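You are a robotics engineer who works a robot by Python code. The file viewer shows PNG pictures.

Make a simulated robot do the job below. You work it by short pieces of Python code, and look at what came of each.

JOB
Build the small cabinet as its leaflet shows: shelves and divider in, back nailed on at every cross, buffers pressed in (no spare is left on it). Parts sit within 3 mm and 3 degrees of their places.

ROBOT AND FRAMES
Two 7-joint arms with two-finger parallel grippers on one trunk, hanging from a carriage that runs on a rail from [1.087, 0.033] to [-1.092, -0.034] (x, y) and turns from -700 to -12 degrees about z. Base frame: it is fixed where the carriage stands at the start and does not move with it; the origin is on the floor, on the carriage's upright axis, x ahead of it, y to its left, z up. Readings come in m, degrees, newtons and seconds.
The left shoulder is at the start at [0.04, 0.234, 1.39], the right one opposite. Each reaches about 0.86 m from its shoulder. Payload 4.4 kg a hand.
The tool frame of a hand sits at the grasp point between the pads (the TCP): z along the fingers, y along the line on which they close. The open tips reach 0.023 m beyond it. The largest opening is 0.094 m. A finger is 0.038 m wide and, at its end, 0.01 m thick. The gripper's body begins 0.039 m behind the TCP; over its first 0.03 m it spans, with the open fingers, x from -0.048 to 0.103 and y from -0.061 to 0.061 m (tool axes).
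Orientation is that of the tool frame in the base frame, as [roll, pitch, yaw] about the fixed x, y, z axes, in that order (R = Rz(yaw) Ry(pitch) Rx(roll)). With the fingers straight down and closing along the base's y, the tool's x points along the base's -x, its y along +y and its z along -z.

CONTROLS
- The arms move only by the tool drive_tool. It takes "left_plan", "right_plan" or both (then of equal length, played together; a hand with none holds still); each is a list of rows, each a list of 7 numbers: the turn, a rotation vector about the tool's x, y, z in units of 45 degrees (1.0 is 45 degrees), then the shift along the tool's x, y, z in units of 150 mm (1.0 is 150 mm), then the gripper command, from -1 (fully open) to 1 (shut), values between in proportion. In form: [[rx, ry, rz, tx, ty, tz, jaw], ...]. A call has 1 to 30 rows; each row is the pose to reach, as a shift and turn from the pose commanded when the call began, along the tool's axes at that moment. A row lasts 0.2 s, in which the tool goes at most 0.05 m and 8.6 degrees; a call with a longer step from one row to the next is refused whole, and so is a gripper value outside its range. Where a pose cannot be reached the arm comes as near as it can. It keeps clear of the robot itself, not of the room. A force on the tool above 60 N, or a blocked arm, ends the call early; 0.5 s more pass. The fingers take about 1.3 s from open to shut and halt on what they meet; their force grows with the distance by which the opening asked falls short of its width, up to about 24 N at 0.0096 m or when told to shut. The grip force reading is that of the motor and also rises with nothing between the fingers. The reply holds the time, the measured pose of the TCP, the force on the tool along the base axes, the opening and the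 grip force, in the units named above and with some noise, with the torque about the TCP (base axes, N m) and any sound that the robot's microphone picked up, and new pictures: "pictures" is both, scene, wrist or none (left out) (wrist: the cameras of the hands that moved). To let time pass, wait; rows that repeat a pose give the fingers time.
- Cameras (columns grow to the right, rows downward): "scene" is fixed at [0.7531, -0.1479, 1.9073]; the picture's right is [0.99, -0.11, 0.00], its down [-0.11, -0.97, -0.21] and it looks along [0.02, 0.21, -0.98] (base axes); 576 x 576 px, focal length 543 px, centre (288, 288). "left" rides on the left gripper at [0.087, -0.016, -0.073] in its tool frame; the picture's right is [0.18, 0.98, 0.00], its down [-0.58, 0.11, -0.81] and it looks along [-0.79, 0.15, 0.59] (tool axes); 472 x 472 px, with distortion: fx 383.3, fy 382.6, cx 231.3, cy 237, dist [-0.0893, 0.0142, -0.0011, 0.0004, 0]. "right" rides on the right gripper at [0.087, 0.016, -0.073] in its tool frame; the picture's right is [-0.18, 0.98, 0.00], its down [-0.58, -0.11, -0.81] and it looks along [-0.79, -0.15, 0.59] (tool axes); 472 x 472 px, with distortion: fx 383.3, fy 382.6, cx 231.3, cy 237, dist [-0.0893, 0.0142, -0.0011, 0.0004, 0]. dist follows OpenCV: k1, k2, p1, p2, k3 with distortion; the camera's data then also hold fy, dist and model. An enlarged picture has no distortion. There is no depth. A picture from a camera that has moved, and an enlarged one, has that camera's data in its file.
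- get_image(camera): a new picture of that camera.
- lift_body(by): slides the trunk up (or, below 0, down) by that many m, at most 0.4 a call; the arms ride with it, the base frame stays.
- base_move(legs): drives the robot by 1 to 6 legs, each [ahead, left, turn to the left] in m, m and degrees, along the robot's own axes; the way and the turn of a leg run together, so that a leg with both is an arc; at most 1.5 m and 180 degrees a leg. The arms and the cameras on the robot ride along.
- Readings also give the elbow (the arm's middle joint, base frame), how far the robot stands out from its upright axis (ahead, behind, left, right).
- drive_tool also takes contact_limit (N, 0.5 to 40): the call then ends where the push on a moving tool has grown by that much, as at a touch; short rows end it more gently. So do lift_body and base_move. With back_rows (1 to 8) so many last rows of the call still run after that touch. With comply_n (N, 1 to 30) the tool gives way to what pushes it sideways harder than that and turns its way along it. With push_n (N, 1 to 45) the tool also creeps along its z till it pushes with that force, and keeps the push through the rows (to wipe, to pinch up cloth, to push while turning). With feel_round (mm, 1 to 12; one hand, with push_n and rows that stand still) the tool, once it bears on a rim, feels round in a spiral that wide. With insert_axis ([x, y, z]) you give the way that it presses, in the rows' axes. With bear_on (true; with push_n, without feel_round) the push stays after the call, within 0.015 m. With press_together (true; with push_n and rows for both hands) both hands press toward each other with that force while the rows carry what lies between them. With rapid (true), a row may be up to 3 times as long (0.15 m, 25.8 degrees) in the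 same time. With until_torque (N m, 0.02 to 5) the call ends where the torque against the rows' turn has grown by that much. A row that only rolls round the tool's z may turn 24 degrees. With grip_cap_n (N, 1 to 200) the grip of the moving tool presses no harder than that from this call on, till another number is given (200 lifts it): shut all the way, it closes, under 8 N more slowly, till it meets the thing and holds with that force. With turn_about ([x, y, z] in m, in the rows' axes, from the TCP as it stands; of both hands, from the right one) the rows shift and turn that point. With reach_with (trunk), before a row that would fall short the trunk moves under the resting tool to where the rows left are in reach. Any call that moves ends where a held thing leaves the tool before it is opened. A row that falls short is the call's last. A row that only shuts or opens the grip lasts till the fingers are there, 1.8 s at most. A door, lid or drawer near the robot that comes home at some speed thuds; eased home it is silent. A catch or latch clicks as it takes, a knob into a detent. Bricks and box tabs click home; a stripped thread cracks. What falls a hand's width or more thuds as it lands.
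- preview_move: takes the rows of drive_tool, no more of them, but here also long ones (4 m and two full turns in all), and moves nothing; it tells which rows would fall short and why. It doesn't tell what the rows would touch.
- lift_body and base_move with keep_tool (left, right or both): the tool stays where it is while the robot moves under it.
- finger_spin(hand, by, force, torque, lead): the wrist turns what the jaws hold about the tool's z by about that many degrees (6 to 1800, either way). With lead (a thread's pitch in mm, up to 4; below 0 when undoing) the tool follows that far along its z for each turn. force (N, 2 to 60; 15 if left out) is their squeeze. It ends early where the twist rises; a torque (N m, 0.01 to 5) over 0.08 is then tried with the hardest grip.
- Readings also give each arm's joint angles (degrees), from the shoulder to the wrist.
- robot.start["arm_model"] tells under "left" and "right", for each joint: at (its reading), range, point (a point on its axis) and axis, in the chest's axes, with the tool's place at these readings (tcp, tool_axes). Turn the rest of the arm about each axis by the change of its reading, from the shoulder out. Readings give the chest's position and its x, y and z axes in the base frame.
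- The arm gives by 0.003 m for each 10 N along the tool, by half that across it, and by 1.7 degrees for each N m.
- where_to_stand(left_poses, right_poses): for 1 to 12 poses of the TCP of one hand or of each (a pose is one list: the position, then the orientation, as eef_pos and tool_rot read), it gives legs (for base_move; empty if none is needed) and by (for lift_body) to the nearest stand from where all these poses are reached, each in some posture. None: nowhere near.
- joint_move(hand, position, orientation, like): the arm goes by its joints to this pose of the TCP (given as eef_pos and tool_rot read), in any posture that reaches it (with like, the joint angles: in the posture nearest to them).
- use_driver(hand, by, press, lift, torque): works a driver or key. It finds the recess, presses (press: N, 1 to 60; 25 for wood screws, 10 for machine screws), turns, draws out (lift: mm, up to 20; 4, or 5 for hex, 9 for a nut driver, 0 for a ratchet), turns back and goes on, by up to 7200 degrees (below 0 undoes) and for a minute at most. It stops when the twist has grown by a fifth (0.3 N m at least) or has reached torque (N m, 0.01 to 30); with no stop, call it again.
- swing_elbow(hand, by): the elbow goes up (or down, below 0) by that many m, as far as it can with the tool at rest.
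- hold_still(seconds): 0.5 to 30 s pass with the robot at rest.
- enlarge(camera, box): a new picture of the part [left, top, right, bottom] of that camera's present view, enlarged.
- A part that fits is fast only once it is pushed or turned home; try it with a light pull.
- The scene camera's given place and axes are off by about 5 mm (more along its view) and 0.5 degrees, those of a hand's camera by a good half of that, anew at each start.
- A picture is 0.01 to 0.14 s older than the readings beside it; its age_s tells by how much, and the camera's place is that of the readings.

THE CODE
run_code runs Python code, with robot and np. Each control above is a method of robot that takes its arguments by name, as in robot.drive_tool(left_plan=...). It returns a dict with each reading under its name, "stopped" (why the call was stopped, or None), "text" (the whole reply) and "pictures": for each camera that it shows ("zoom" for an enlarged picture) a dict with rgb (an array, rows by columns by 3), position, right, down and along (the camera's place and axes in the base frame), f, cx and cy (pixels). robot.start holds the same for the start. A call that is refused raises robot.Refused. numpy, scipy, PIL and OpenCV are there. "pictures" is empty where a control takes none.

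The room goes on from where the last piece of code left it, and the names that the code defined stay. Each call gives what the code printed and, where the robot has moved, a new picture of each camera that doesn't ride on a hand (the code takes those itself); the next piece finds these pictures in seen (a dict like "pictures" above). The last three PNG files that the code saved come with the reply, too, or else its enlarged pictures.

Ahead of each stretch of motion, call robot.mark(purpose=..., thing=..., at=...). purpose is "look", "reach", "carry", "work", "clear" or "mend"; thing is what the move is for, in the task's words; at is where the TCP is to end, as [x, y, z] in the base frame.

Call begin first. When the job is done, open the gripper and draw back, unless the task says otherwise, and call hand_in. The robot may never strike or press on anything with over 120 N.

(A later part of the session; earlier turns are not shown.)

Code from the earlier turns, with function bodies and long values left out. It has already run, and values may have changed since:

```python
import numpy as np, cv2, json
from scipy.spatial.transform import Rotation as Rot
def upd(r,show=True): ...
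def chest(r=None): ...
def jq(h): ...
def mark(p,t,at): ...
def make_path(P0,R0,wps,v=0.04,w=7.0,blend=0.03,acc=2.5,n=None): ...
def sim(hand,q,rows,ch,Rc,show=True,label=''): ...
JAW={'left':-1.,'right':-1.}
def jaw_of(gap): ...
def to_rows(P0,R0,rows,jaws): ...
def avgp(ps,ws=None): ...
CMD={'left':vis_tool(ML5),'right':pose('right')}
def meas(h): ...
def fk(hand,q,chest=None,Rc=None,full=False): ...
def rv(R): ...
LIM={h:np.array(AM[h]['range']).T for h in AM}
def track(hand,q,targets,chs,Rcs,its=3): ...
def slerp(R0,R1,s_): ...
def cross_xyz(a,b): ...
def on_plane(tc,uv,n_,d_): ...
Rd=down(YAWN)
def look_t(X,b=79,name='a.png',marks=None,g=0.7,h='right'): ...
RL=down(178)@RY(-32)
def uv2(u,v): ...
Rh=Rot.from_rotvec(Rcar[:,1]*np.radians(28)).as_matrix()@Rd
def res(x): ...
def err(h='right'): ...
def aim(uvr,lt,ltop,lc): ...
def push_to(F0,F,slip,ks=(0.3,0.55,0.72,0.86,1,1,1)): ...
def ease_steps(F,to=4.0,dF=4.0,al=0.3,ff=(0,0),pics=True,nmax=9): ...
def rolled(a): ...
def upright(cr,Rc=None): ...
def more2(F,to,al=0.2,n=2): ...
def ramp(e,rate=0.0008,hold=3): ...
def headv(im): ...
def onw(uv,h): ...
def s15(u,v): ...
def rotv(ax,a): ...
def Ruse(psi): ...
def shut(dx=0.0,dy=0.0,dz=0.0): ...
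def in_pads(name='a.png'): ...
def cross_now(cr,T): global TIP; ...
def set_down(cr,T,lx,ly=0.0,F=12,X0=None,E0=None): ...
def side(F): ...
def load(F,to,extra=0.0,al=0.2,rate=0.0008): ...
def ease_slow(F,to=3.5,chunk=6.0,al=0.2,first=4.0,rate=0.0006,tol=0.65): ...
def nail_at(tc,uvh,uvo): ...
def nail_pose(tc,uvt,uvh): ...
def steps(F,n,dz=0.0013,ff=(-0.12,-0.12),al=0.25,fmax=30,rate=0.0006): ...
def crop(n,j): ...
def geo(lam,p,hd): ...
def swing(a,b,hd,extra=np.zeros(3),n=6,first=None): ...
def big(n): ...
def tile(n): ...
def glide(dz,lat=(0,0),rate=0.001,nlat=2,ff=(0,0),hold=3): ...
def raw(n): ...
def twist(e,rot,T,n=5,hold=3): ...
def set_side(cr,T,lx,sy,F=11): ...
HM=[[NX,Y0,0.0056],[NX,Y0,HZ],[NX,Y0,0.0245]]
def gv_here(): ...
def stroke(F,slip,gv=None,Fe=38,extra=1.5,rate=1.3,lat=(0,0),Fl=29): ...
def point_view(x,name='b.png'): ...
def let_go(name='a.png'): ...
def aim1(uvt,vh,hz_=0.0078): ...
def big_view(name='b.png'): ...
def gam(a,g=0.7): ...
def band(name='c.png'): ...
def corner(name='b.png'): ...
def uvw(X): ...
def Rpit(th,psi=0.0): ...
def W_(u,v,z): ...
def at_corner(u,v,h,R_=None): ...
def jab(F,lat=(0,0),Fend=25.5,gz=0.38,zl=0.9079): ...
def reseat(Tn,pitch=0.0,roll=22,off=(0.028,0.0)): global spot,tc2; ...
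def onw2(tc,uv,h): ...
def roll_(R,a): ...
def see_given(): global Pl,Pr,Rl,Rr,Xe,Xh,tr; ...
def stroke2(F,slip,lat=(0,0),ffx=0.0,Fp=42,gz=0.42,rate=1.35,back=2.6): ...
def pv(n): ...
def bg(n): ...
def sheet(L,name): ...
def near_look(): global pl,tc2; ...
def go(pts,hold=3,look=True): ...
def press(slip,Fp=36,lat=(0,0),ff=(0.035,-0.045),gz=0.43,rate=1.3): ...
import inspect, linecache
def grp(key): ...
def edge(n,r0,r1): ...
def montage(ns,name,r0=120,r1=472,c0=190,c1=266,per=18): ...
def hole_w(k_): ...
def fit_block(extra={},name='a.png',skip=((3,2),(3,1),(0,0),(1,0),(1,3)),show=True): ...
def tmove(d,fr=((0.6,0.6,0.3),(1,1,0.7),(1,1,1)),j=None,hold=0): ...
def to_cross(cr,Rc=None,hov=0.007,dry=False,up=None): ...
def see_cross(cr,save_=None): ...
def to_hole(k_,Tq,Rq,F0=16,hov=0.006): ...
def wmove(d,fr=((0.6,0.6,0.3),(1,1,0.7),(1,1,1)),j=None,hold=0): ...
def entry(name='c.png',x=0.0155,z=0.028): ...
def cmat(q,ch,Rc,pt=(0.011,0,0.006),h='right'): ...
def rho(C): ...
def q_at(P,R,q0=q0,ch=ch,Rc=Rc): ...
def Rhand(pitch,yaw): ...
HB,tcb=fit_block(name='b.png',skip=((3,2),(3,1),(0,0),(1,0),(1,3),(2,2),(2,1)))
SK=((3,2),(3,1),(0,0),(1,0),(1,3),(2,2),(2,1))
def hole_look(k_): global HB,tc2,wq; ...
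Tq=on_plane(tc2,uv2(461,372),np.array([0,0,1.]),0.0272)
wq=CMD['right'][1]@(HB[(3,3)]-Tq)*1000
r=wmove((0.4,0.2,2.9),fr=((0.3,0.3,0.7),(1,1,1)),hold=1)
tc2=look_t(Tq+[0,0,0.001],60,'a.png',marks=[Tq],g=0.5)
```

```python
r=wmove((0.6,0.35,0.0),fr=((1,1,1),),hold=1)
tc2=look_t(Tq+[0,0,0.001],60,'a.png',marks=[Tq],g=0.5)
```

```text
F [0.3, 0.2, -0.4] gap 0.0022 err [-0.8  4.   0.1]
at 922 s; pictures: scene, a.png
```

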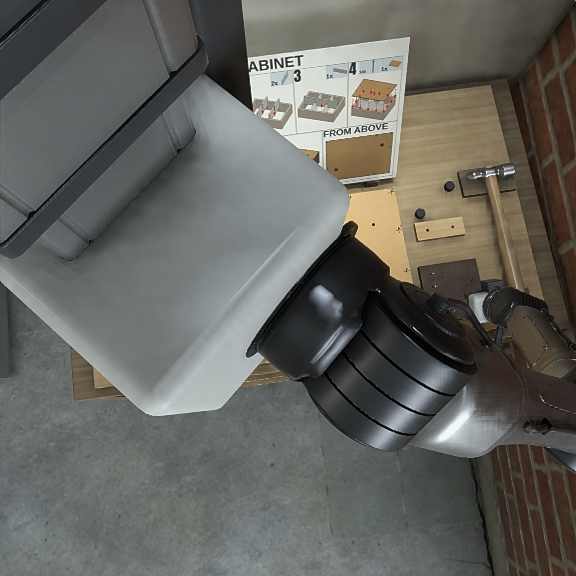

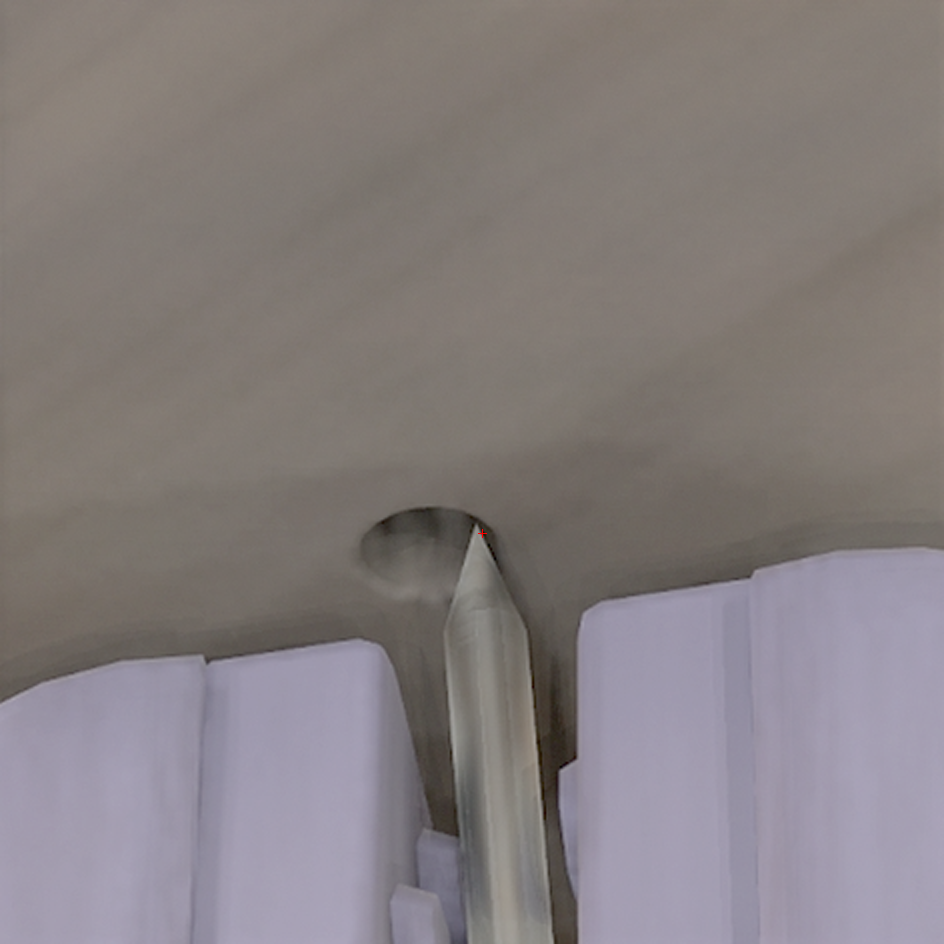

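```python
r=wmove((0.7,0.5,0.0),fr=((1,1,1),),hold=1)
tc2=look_t(Tq+[0,0,0.001],60,'a.png',marks=[Tq],g=0.5)
```

```text
F [-0.3, 0.2, -0.6] gap 0.0022 err [-0.2  4.4  0.5]
at 922 s; pictures: scene, a.png
```

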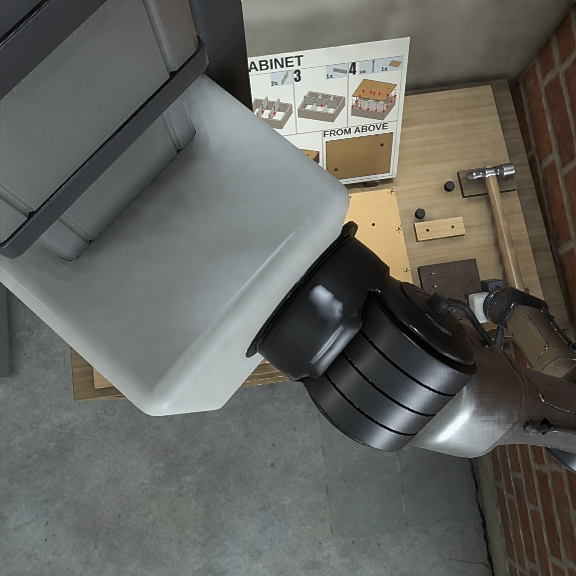

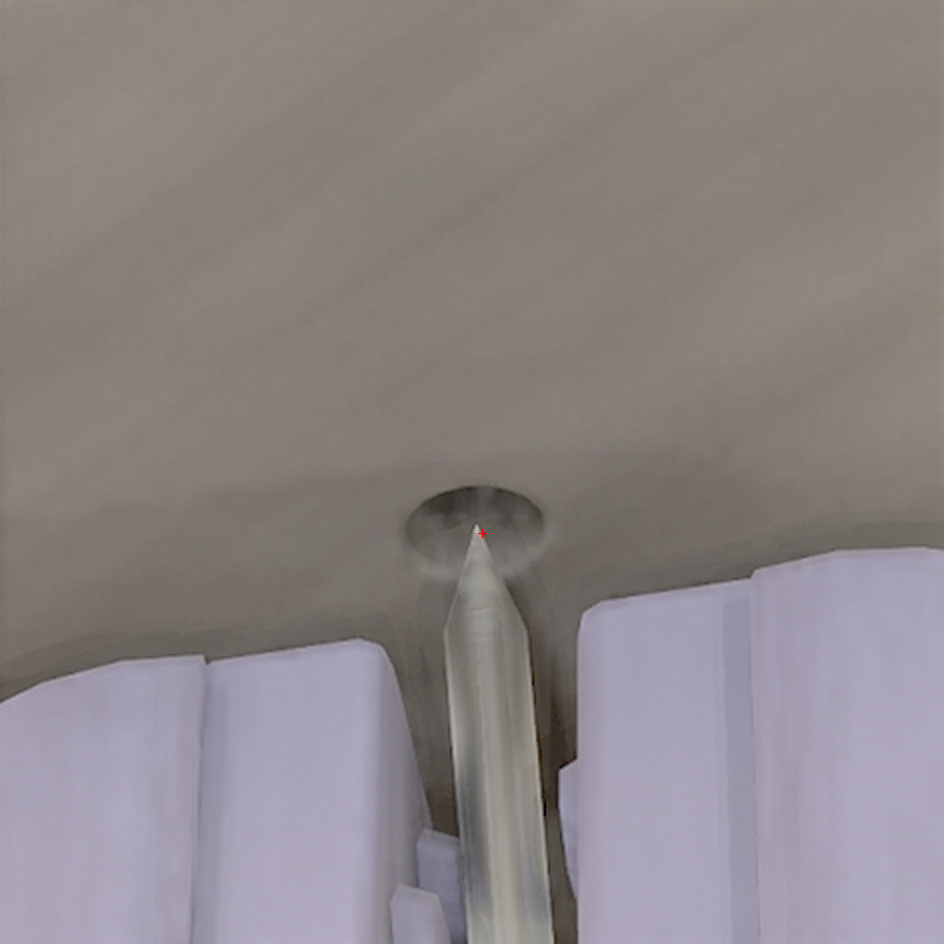

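```python
r=wmove((0,0.1,-3.0),fr=((1,1,0.4),(1,1,0.8),(1,1,1)),hold=1)
tc2=look_t(Tq+[0,0,0.001],60,'a.png',marks=[Tq],g=0.5)
if r['right_contact_force'][2]<2.0:
    r=robot.drive_tool(right_plan=[[0,0,0,0,0,0,jaw_of(0.008)]],pictures='none'); upd(r,False); JAW['right']=jaw_of(0.008)
    tcs=look_t([0.012,0,0.014],118,'b.png',marks=HM); print(r['right_finger_gap'],r['right_contact_force'])
```

```text
F [-0.7, -0.2, 6.5] gap 0.0022 err [1.1 4.3 2.2]
at 923 s; pictures: scene, a.png
```

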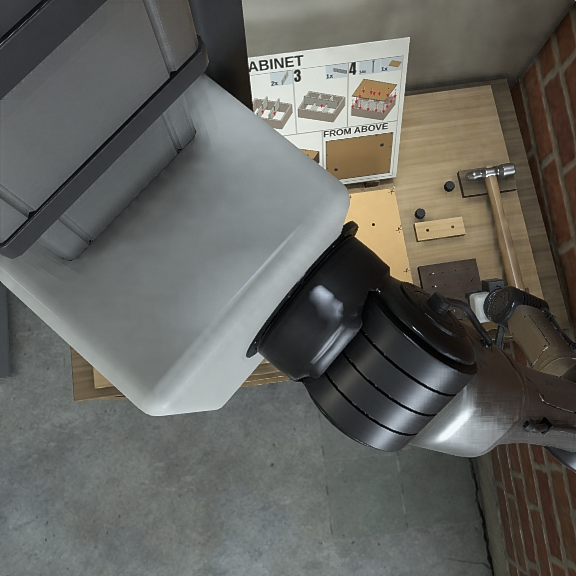

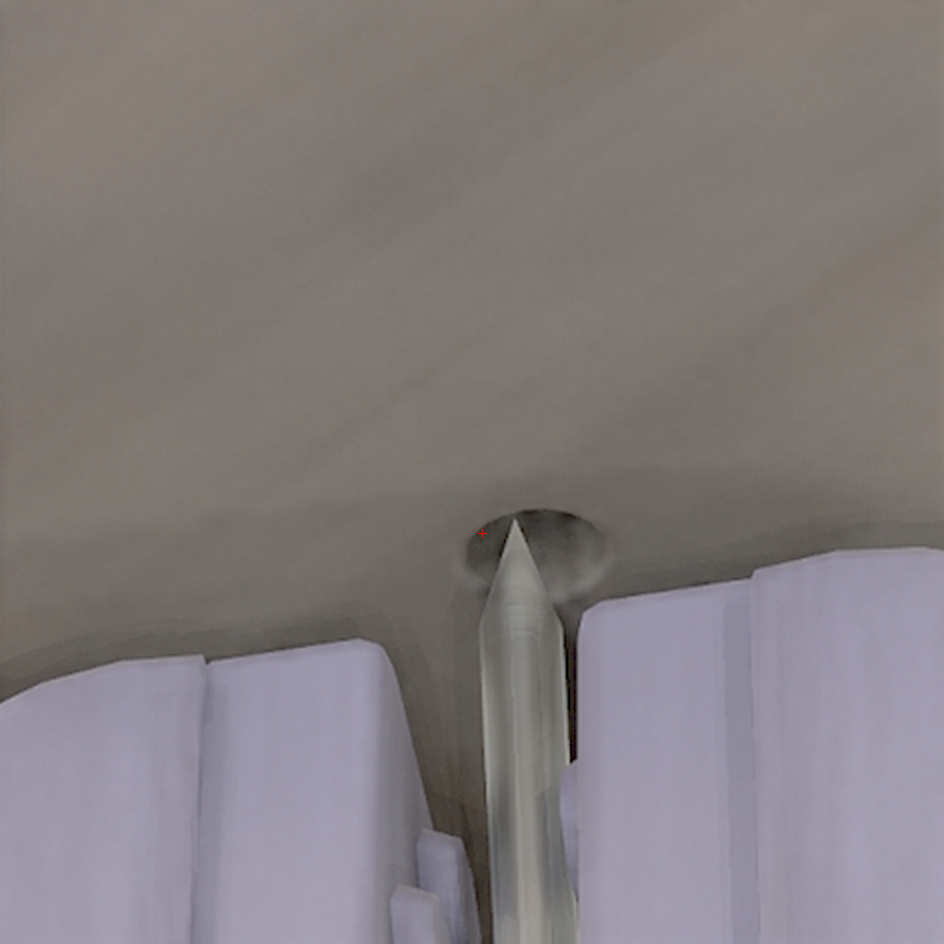

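```python
r=wmove((-1.3,0.15,1.7),fr=((0.4,0.4,0.8),(0.8,1,1),(1,1,1)),hold=2)
tc2=look_t(Tq+[0,0,0.001],60,'a.png',marks=[Tq],g=0.5)
```

```text
F [-0.62, -0.25, 3.99] gap 0.0022 err [0.5 4.1 0.3]
at 924 s; pictures: scene, a.png
```

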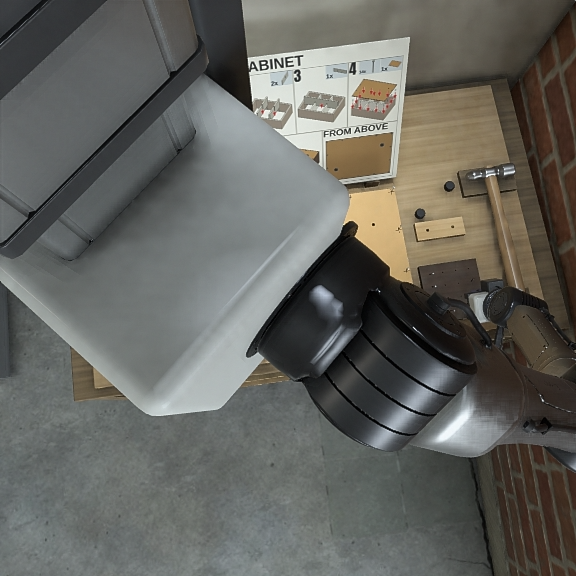

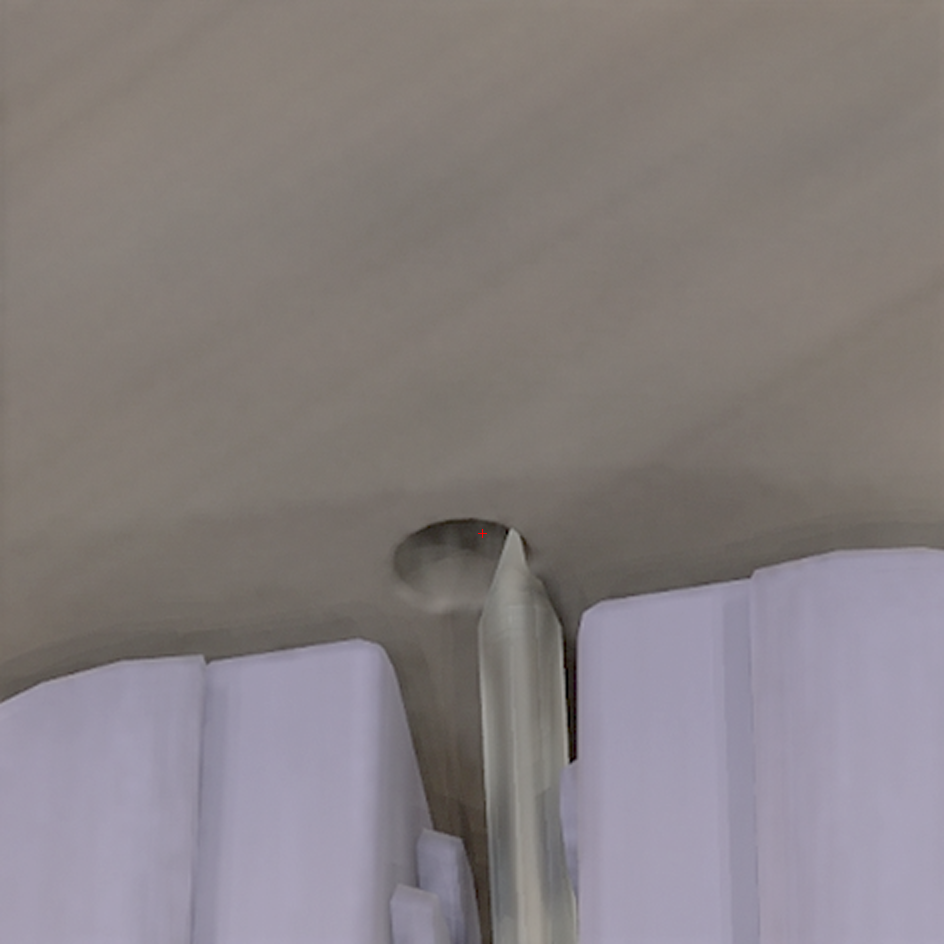

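```python
r=wmove((0.7,1.2,1.6),fr=((0.2,0.2,0.9),(1,1,1)),hold=1)
tc2=look_t(Tq+[0,0,0.001],60,'a.png',marks=[Tq],g=0.5)
```

```text
F [-0.3, -2.5, -0.8] gap 0.0022 err [1.2 2.8 0.3]
at 925 s; pictures: scene, a.png
```

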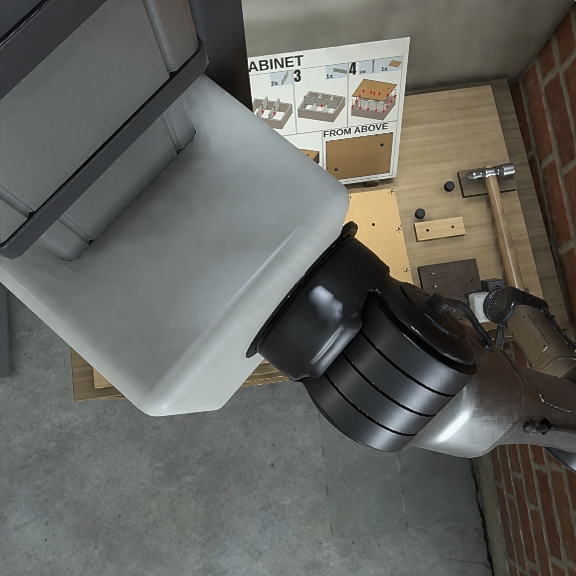

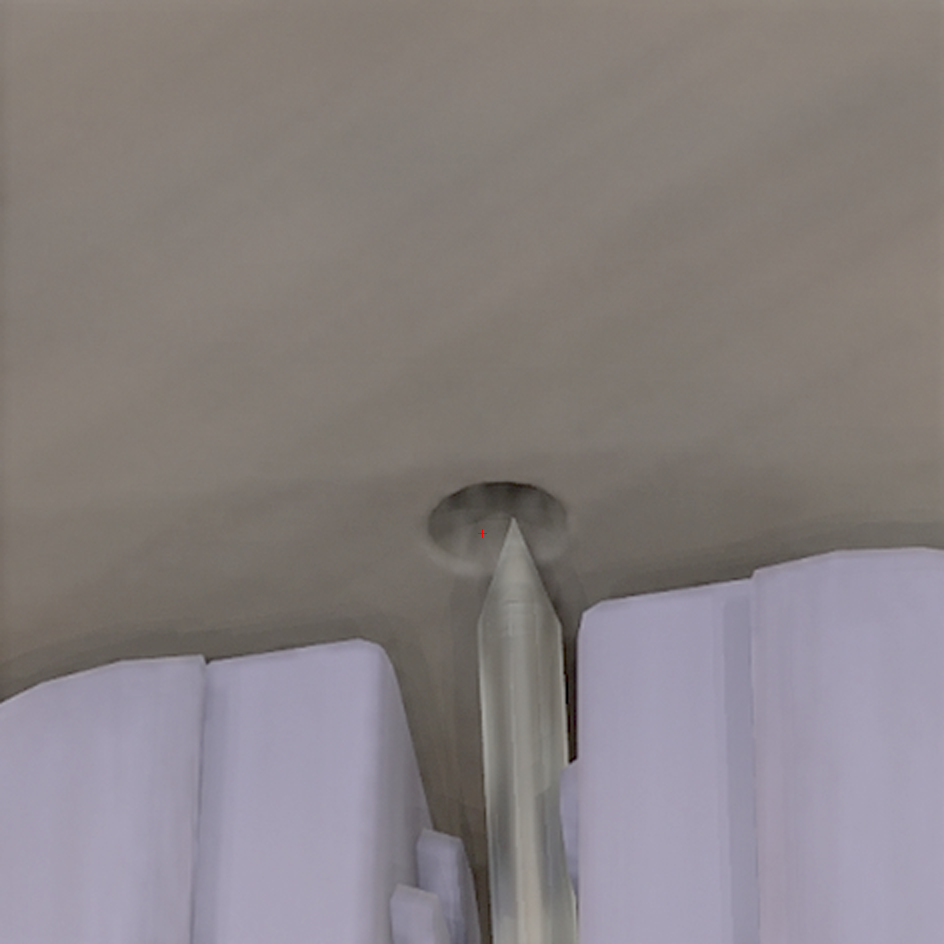

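```python
r=wmove((0.0,-0.6,-0.8),fr=((1,1,1),),hold=2)
tc2=look_t(Tq+[0,0,0.001],60,'a.png',marks=[Tq],g=0.5)
if r['right_mean force'][2]<1.2:
    r=robot.drive_tool(right_plan=[[0,0,0,0,0,0,jaw_of(0.007)]],pictures='none'); upd(r,False); JAW['right']=jaw_of(0.007)
    tcs=look_t([0.012,0,0.014],118,'b.png',marks=HM); print(r['right_finger_gap'],r['right_contact_force'])
```

```text
F [-0.92, -2.21, -0.05] gap 0.0022 err [1.2 3.5 1.1] 
0.0066 [-0.1, -0.5, 1.2]
at 928 s; pictures: scene, a.png, b.png
```

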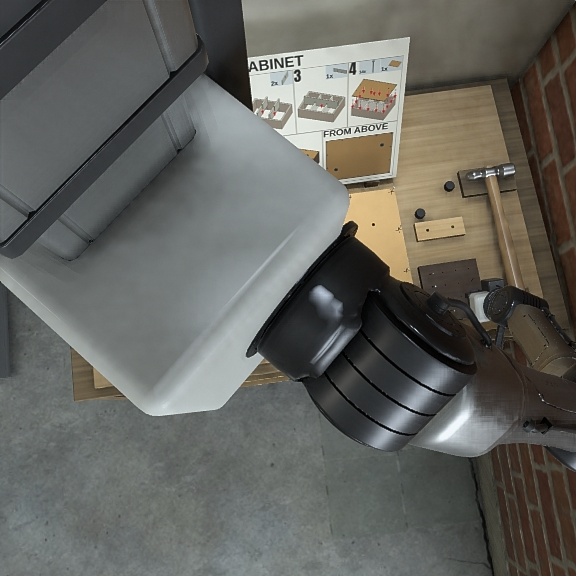

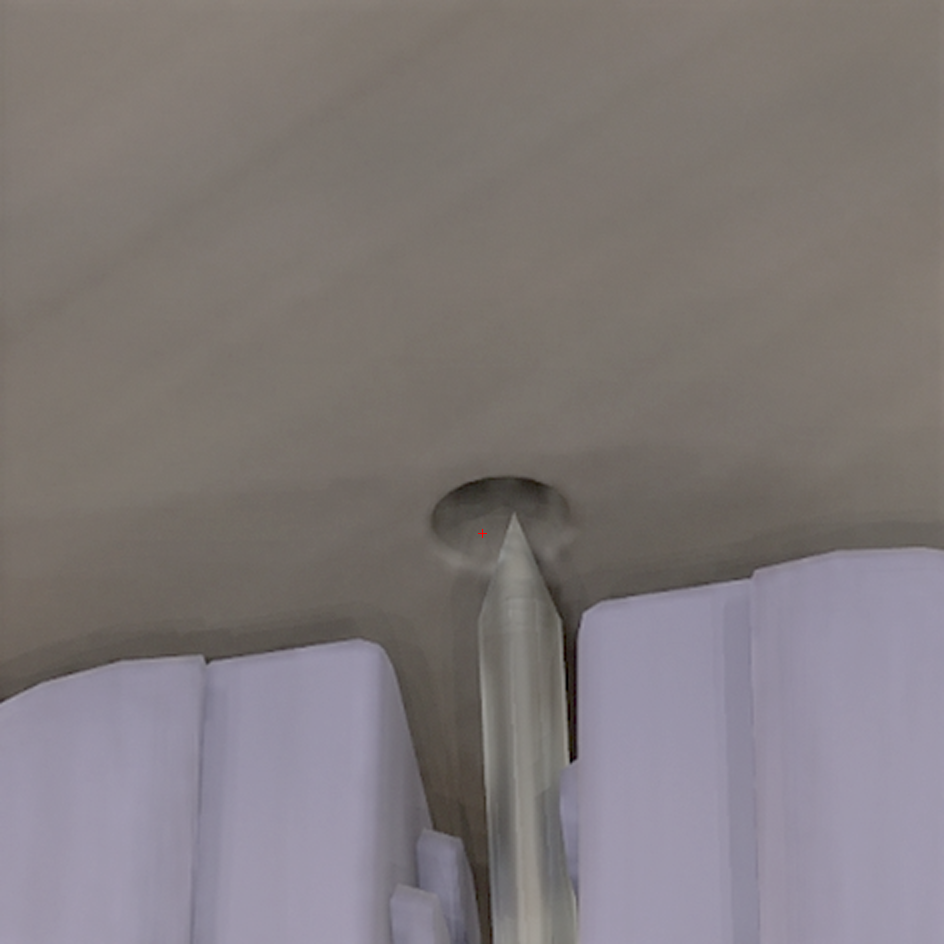

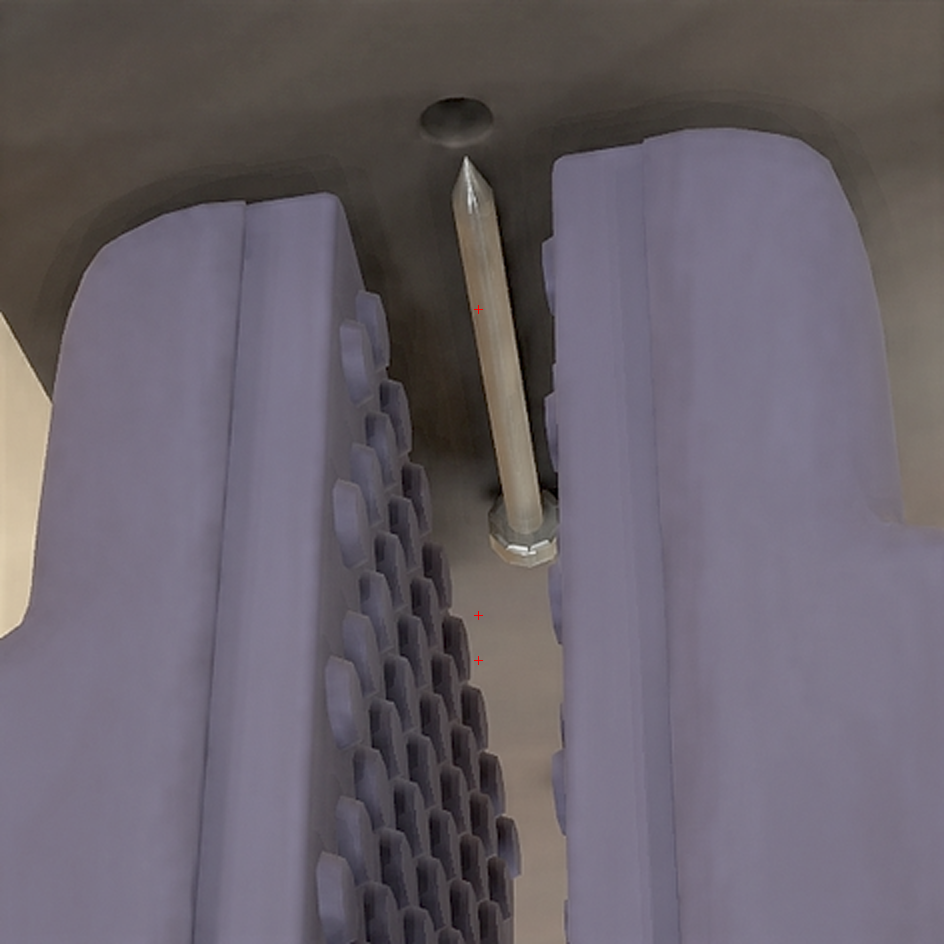

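```python
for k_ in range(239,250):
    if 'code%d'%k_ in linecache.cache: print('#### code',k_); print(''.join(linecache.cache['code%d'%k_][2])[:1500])
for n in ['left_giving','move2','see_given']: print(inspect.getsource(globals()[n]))
print(Rot.from_matrix(Rh).as_euler('xyz',degrees=True),Rh.round(2))
```

```text
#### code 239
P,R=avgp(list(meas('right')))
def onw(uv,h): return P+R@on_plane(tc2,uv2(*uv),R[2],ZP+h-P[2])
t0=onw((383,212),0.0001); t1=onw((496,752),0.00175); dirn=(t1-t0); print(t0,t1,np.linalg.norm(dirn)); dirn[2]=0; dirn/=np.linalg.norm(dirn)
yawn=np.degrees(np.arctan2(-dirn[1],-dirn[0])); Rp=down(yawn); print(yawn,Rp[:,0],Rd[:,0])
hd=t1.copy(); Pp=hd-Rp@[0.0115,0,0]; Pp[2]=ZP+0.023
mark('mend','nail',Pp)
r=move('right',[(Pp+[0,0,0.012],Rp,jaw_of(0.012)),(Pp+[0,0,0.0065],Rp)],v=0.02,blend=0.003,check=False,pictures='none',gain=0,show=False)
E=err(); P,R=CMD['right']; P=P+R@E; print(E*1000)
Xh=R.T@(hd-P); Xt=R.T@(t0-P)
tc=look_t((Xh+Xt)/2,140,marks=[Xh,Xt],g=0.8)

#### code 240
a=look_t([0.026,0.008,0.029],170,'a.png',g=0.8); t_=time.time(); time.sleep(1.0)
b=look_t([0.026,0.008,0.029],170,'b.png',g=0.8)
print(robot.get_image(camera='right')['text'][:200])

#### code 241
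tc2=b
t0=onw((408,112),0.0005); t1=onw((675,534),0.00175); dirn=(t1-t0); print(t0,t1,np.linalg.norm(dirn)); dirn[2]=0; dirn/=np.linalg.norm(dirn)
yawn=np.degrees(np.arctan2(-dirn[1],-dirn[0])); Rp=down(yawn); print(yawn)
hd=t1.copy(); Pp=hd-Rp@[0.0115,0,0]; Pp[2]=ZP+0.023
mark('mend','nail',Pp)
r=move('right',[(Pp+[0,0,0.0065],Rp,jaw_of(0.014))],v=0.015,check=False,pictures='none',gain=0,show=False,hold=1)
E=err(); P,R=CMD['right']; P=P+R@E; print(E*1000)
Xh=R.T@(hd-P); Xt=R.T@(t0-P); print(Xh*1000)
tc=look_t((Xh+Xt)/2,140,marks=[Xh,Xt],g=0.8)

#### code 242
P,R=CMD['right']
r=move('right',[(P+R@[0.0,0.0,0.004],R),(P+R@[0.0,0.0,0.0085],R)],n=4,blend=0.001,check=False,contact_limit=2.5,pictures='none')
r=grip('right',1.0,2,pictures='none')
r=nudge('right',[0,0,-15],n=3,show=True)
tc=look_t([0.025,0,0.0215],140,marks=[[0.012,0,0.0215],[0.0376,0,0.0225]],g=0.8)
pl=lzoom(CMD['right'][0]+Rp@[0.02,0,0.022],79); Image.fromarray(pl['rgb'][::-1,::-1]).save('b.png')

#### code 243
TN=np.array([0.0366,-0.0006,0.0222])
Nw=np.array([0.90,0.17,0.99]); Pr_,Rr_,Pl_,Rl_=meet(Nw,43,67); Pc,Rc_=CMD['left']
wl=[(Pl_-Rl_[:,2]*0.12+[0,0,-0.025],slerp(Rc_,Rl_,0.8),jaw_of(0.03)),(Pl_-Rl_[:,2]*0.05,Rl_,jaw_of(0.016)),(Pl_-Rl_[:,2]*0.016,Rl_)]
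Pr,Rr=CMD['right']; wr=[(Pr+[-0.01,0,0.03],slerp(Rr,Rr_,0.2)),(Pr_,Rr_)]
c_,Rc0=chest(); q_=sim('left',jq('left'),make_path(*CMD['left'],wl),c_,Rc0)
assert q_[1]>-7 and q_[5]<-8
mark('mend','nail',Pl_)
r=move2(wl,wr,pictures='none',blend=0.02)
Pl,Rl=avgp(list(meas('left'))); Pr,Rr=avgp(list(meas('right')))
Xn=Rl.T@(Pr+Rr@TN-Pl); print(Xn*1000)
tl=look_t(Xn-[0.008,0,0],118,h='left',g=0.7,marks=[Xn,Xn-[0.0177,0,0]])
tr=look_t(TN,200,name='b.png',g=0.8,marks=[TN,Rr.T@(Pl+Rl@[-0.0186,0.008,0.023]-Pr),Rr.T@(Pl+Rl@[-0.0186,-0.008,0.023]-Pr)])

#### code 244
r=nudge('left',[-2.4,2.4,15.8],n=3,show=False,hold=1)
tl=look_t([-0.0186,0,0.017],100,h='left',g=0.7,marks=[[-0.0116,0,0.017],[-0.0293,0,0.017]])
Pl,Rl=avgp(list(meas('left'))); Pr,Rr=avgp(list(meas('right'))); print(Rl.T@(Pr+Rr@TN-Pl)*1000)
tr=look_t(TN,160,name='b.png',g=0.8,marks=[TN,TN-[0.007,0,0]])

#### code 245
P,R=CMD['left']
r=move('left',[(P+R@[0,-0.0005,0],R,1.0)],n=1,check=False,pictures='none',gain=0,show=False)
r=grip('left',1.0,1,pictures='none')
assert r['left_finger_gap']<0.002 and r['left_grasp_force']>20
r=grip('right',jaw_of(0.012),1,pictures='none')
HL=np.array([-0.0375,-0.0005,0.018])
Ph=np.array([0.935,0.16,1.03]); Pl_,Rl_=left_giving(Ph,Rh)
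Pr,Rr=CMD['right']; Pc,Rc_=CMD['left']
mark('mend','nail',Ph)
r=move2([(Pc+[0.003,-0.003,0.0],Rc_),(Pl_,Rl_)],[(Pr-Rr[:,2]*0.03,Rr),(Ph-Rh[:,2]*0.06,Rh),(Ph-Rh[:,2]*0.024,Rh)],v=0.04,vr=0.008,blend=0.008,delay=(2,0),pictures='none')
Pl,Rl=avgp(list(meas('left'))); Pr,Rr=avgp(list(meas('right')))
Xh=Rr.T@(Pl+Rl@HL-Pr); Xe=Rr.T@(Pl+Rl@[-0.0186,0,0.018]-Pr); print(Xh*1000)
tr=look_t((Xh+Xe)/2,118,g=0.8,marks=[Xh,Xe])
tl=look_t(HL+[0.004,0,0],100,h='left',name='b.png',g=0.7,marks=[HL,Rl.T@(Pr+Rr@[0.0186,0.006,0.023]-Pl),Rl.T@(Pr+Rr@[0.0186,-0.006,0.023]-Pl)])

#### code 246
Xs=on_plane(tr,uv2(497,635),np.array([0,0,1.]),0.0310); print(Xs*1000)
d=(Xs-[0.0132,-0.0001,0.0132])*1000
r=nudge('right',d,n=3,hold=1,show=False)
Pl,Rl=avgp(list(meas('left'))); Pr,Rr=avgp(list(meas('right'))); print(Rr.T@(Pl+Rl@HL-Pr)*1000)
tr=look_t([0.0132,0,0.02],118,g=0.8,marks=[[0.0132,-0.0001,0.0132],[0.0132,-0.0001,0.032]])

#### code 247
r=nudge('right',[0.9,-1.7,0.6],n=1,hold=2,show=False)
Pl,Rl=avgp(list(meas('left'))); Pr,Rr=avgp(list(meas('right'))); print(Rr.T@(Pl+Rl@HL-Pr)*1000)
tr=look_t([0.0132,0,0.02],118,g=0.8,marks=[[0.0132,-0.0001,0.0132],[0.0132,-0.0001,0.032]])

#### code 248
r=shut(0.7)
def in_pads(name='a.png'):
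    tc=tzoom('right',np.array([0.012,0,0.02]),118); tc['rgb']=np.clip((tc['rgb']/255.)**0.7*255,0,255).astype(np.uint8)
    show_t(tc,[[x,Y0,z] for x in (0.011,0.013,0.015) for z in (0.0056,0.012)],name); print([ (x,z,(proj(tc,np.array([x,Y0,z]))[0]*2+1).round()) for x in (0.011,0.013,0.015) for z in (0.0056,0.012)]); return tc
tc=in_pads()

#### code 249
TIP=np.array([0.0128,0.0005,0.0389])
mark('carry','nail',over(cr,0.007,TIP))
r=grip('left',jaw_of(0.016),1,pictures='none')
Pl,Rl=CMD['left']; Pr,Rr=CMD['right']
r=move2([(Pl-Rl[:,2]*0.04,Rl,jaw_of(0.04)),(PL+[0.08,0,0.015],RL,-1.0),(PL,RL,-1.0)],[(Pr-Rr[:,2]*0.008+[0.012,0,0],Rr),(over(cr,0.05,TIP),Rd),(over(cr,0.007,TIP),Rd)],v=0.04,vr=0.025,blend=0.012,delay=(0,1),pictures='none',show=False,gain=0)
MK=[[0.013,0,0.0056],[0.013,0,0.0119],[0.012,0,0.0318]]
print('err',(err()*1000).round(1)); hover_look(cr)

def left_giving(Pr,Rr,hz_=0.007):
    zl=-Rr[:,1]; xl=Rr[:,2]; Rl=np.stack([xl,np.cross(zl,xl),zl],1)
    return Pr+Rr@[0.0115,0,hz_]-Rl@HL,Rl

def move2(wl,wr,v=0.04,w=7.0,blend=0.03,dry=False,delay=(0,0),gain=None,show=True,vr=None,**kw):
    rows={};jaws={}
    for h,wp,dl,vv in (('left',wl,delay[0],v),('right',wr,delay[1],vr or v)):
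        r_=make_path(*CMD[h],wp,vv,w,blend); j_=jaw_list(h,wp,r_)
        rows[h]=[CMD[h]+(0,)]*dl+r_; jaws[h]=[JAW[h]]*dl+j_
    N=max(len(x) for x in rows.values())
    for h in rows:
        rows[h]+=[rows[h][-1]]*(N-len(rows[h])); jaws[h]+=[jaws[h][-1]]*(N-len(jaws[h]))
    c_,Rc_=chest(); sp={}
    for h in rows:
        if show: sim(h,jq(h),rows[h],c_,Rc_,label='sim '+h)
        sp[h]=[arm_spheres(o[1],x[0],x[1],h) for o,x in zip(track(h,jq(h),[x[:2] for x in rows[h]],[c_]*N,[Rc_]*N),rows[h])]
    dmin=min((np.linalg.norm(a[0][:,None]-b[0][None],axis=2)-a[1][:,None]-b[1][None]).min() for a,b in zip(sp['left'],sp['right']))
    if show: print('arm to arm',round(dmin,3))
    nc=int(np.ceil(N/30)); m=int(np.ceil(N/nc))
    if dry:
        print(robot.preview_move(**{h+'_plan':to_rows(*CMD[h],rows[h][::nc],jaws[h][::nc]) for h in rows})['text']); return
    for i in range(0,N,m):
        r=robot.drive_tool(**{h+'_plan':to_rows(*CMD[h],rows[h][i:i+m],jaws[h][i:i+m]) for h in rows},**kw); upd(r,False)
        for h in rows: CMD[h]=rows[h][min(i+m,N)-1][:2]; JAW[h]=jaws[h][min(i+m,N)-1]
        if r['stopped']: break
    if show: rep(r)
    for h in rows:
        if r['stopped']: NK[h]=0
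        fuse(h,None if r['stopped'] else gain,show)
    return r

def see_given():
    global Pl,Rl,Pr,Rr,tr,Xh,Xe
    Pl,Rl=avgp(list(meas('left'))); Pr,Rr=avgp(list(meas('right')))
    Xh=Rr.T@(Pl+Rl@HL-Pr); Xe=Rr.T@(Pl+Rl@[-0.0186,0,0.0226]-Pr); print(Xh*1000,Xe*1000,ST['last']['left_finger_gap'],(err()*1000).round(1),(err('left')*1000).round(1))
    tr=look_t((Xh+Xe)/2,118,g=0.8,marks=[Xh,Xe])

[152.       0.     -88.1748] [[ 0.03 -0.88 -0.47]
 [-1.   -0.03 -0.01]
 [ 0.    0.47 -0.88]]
at 928 s; pictures: none, as the robot has not moved
```

```python
ch,Rc=chest(); ql=jq('left'); print(ql,CMD['left'][0],RL.round(2))
def q_to(h,q0,wps):
    P0,R0=fk(h,q0,ch,Rc); rows=make_path(P0,R0,wps,0.04,7,0.01)
    return track(h,q0,[(x[0],x[1]) for x in rows],[ch]*len(rows),[Rc]*len(rows))[-1]
for c_ in [(-0.1725,0.1225),(-0.1725,0.042),(-0.09,0.1225),(0,0.1225)]:
    for yaw in (0,-45,-90,45):
        R_=Rhand(0,yaw); o=q_to('left',ql,[(cross_xyz(*c_)+[0,0,0.026]-R_@[0.011,0,0.006],R_)]); C=cmat(o[0],ch,Rc,h='left')
        print(c_,yaw,o[0].round(0),'elb',o[1][3].round(2),'e',round(o[2],4),'Cz',C[:,2].round(3),'rho',rho(C).round(2))
print(LIM['left'],LIM['right'])
```

```text
[-38.9  51.  -54.3 121.2 -36.  -35.5  45.9] [0.53  0.175 0.96 ] [[-0.85  0.03  0.53]
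 [ 0.03  1.   -0.02]
 [-0.53  0.   -0.85]]
(-0.1725, 0.1225) 0 [-28.  14. -28. 113.  -2. -82.  81.] elb [0.35 0.18 1.15] e 0.0 Cz [0.093 0.025 0.349] rho [-0.11 -0.03]
(-0.1725, 0.1225) -45 [-18.  25. -44. 113.   5. -83.  53.] elb [0.35 0.27 1.15] e 0.0 Cz [0.083 0.014 0.347] rho [-0.1  -0.01]
(-0.1725, 0.1225) -90 [ -7.  32. -60. 113.   9. -81.  22.] elb [0.37 0.33 1.16] e 0.0 Cz [0.077 0.012 0.346] rho [-0.09 -0.01]
(-0.1725, 0.1225) 45 [-35.  -1. -14. 114.  -9. -80. 106.] elb [0.38 0.08 1.17] e 0.0 Cz [0.101 0.05  0.349] rho [-0.12 -0.06]
(-0.1725, 0.042) 0 [-35.   6. -31. 112. -13. -80.  81.] elb [0.35 0.1  1.17] e 0.0 Cz [ 0.095 -0.002  0.345] rho [-0.11  0.  ]
(-0.1725, 0.042) -45 [-25.  17. -46. 112.  -7. -83.  53.] elb [0.35 0.19 1.15] e 0.0 Cz [ 0.081 -0.016  0.346] rho [-0.1   0.02]
(-0.1725, 0.042) -90 [-13.  23. -62. 111.  -1. -84.  23.] elb [0.38 0.26 1.14] e 0.0 Cz [ 0.073 -0.02   0.347] rho [-0.09  0.03]
(-0.1725, 0.042) 45 [-43.  -9. -18. 113. -19. -73. 107.] elb [0.39 0.01 1.2 ] e 0.0 Cz [0.105 0.028 0.341] rho [-0.12 -0.03]
(-0.09, 0.1225) 0 [-19.   5. -29. 106.  -5. -87.  78.] elb [0.43 0.17 1.13] e 0.0 Cz [0.12  0.028 0.367] rho [-0.15 -0.03]
(-0.09, 0.1225) -45 [ -9.  16. -44. 105.   4. -87.  50.] elb [0.43 0.25 1.12] e 0.0 Cz [0.11  0.018 0.365] rho [-0.13 -0.02]
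(-0.09, 0.1225) -90 [  1.  23. -60. 105.  12. -86.  20.] elb [0.45 0.32 1.13] e 0.0 Cz [0.106 0.016 0.364] rho [-0.13 -0.02]
(-0.09, 0.1225) 45 [-26. -10. -15. 107. -15. -83. 105.] elb [0.46 0.07 1.15] e 0.0 Cz [0.131 0.051 0.367] rho [-0.16 -0.06]
(0, 0.1225) 0 [ -9.  -4. -29.  94.  -8. -89.  77.] elb [0.52 0.17 1.12] e 0.0 Cz [0.155 0.027 0.394] rho [-0.19 -0.03]
(0, 0.1225) -45 [ -0.   5. -44.  93.   4. -89.  48.] elb [0.52 0.25 1.12] e 0.0 Cz [0.143 0.017 0.392] rho [-0.17 -0.02]
(0, 0.1225) -90 [  9.  12. -59.  92.  14. -87.  17.] elb [0.53 0.31 1.13] e 0.0 Cz [0.139 0.016 0.39 ] rho [-0.17 -0.02]
(0, 0.1225) 45 [-16. -18. -14.  95. -21. -84. 106.] elb [0.54 0.09 1.14] e 0.0 Cz [0.168 0.049 0.395] rho [-0.2  -0.06]
[[ -66.  -23. -147.    2. -164. -115. -172.]
 [ 170.  147.  147.  144.  164.  115.  172.]] [[ -66.  -23. -147.    2. -164. -115. -172.]
 [ 170.  147.  147.  144.  164.  115.  172.]]
at 928 s; pictures: none, as the robot has not moved
```

```python
HB,tcb=fit_block(name='a.png',skip=SK); Pa,Ra=avgp(list(meas('right')))
n_=np.cross(HB[(0,1)]-HB[(3,1)],HB[(3,3)]-HB[(3,1)]); n_/=np.linalg.norm(n_); n_*=np.sign(n_@Ra[2]); d0=HB[(3,3)]@n_
print(HB[(3,3)]*1000,HB[(2,3)]*1000,n_,Ra[2],Pa)
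tcs=look_t([0.006,0,0.027],118,'b.png',marks=[HB[(3,3)],HB[(2,3)]],g=0.55)
```

```text
fit [ 0.57 -0.35 -1.11 -0.04 -0.02 -0.  ] res px {(0, 1): [0.0, -0.0], (0, 2): [-0.0, 0.0], (1, 1): [-0.1, 0.0], (1, 2): [0.1, -0.0]}
[18.5189  0.3364 26.1585] [-8.1555  0.1728 34.6702] [-0.304  -0.0024 -0.9527] [-0.3043 -0.0016 -0.9526] [1.1704 0.0111 0.8167]
at 928 s; pictures: a.png, b.png
```

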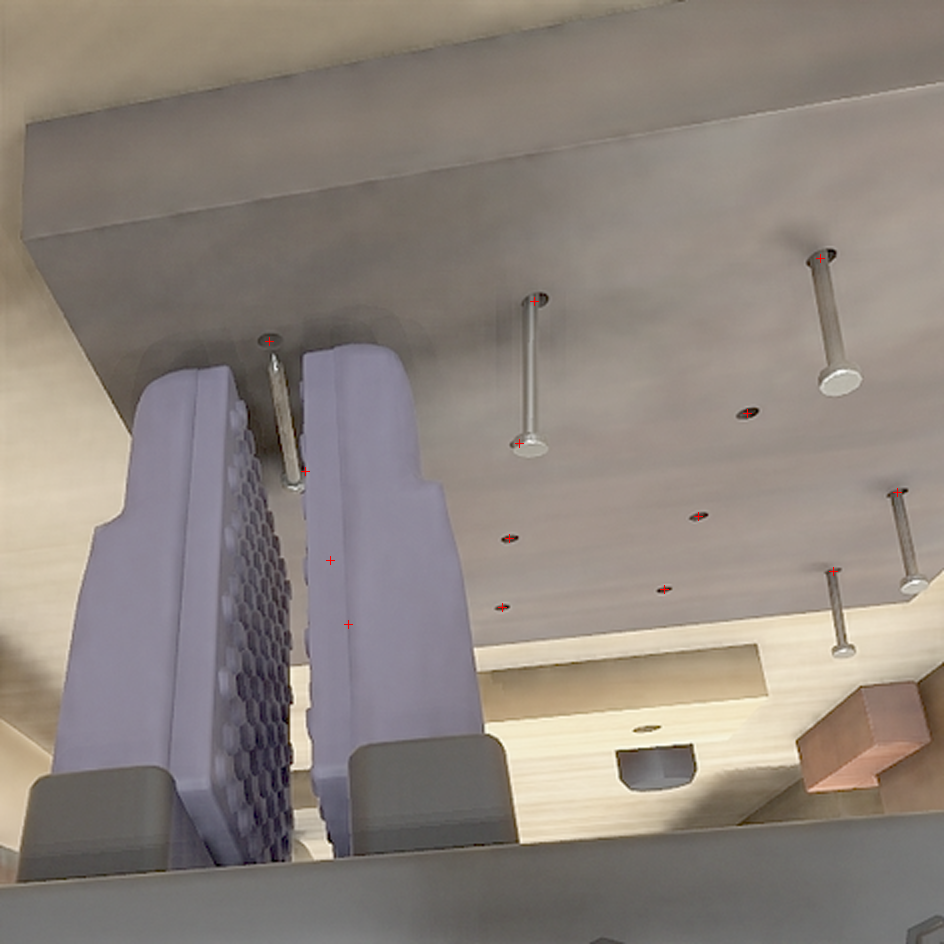

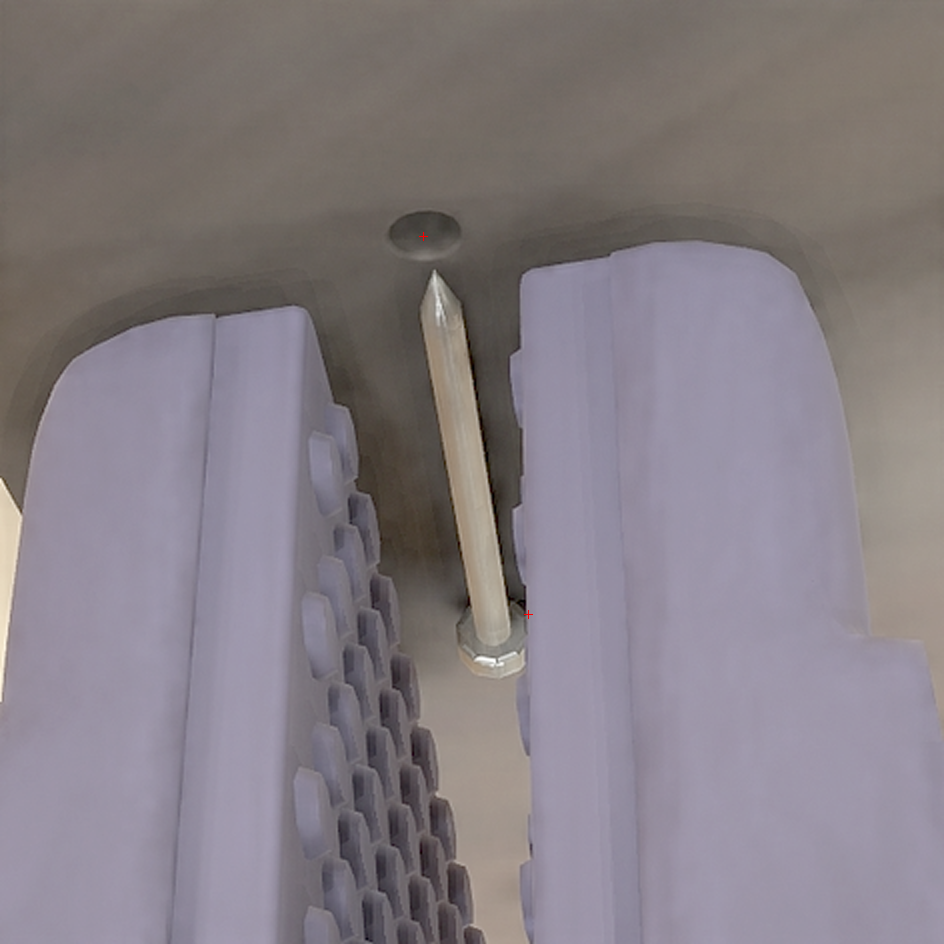

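```python
t0=on_plane(tcs,uv2(434,270),n_,d0+0.0007); t1=on_plane(tcs,uv2(493,643),n_,d0+0.0017); print(t0*1000,t1*1000,np.linalg.norm(t1-t0))
P,R=CMD['right']; E=R@err(); print(E*1000)
t0w,t1w=Pa+Ra@t0,Pa+Ra@t1; ZBL=(Pa+Ra@HB[(3,3)])[2]; print(t0w,t1w,ZBL)
dirn=t0w-t1w; dirn[2]=0; dirn/=np.linalg.norm(dirn); Rp=np.stack([dirn,np.cross([0,0,-1.],dirn),[0,0,-1.]],1); print(np.degrees(rv(Rp@Rd.T)))
Pp=t0w+dirn*0.0115; Pp[2]=ZBL+0.023; mark('mend','nail',Pp)
Pc=Pp-E*[1,1,0.5]+[0,0,0.007]
rows=make_path(P,R,[(P+[0,-0.002,0.005],R),((P+Pc)/2+[0,0,0.006],slerp(R,Rp,0.6)),(Pc,Rp)],0.02,6,0.004)
sim('right',jq('right'),rows,*chest(),label='sim'); print([round((x[0]+x[1]@[0.019,0,0.023])[2]-ZBL,4) for x in rows])
r=robot.drive_tool(right_plan=to_rows(P,R,rows,[jaw_of(0.012)]*len(rows)),pictures='none'); upd(r,False); CMD['right']=rows[-1][:2]; JAW['right']=jaw_of(0.012)
Pb,Rb=avgp(list(meas('right'))); a_,b_=Rb.T@(t0w-Pb),Rb.T@(t1w-Pb); print(a_*1000,b_*1000,r['right_contact_force'])
tcs=look_t([-0.012,0,0.027],118,'b.png',marks=[a_,b_],g=0.55)
```

```text
[17.2228  0.5136 25.8368] [-7.8997 -1.4256 32.8081] 0.026143801587232195
[1.3412 3.6402 1.1109]
[1.1703 0.0025 0.7869] [1.1712 0.0286 0.7879] 0.7861576357019947
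[-0.     -0.     -3.9046]
sim 6 rows q [ 33.  44. -91.  65.  61. -38.  -9.] elb [ 1.104 -0.19   1.244] err 0.0 0.0 margin 56.0 j 3 {}
[np.float64(0.0048), np.float64(0.0075), np.float64(0.0093), np.float64(0.0087), np.float64(0.007), np.float64(0.0064)]
[-11.6296  -1.0457  29.8828] [-37.7531  -1.2765  28.8789] [0.9, 0.6, 0.1]
at 929 s; pictures: scene, b.png
```

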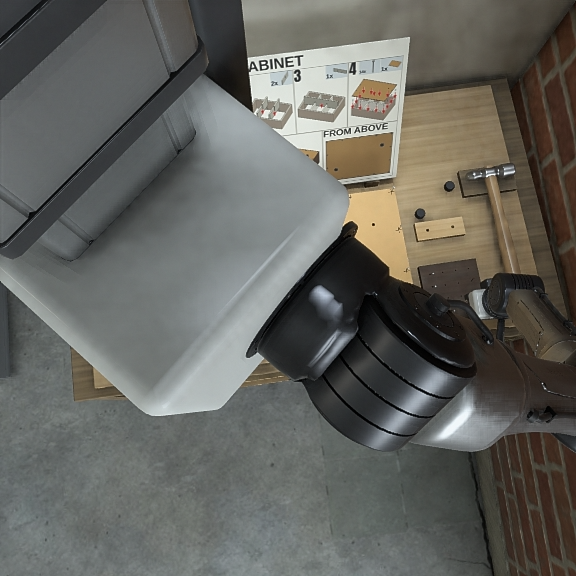

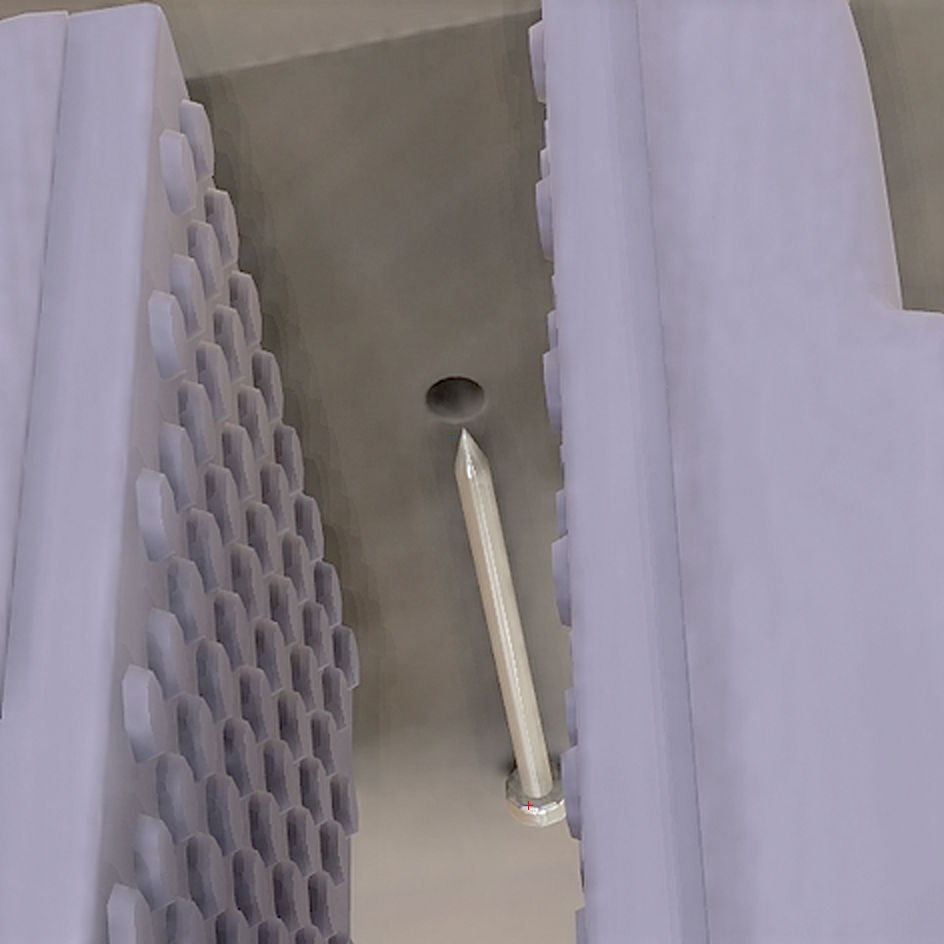

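```python
r=tmove((0,-0.7,9.4),fr=((1,1,0.4),(1,1,0.7),(1,1,0.87),(1,1,1)),hold=2)
tcs=look_t([-0.014,0,0.022],118,'a.png',marks=[[-0.0115,0,0.0223]],g=0.55)
if r['right_mean force'][2]>2:
    r=shut(); 
    tcs=look_t([-0.014,0,0.022],118,'b.png',marks=[[-0.0115,0,0.0223]],g=0.55)
```

```text
F [-1.55, -0.08, 7.31] gap 0.012 err [-3.4 -0.  -3.2] 
shut 0.0006 23.6 [-1.2, 0.8, 6.8]
at 932 s; pictures: scene, a.png, b.png
```

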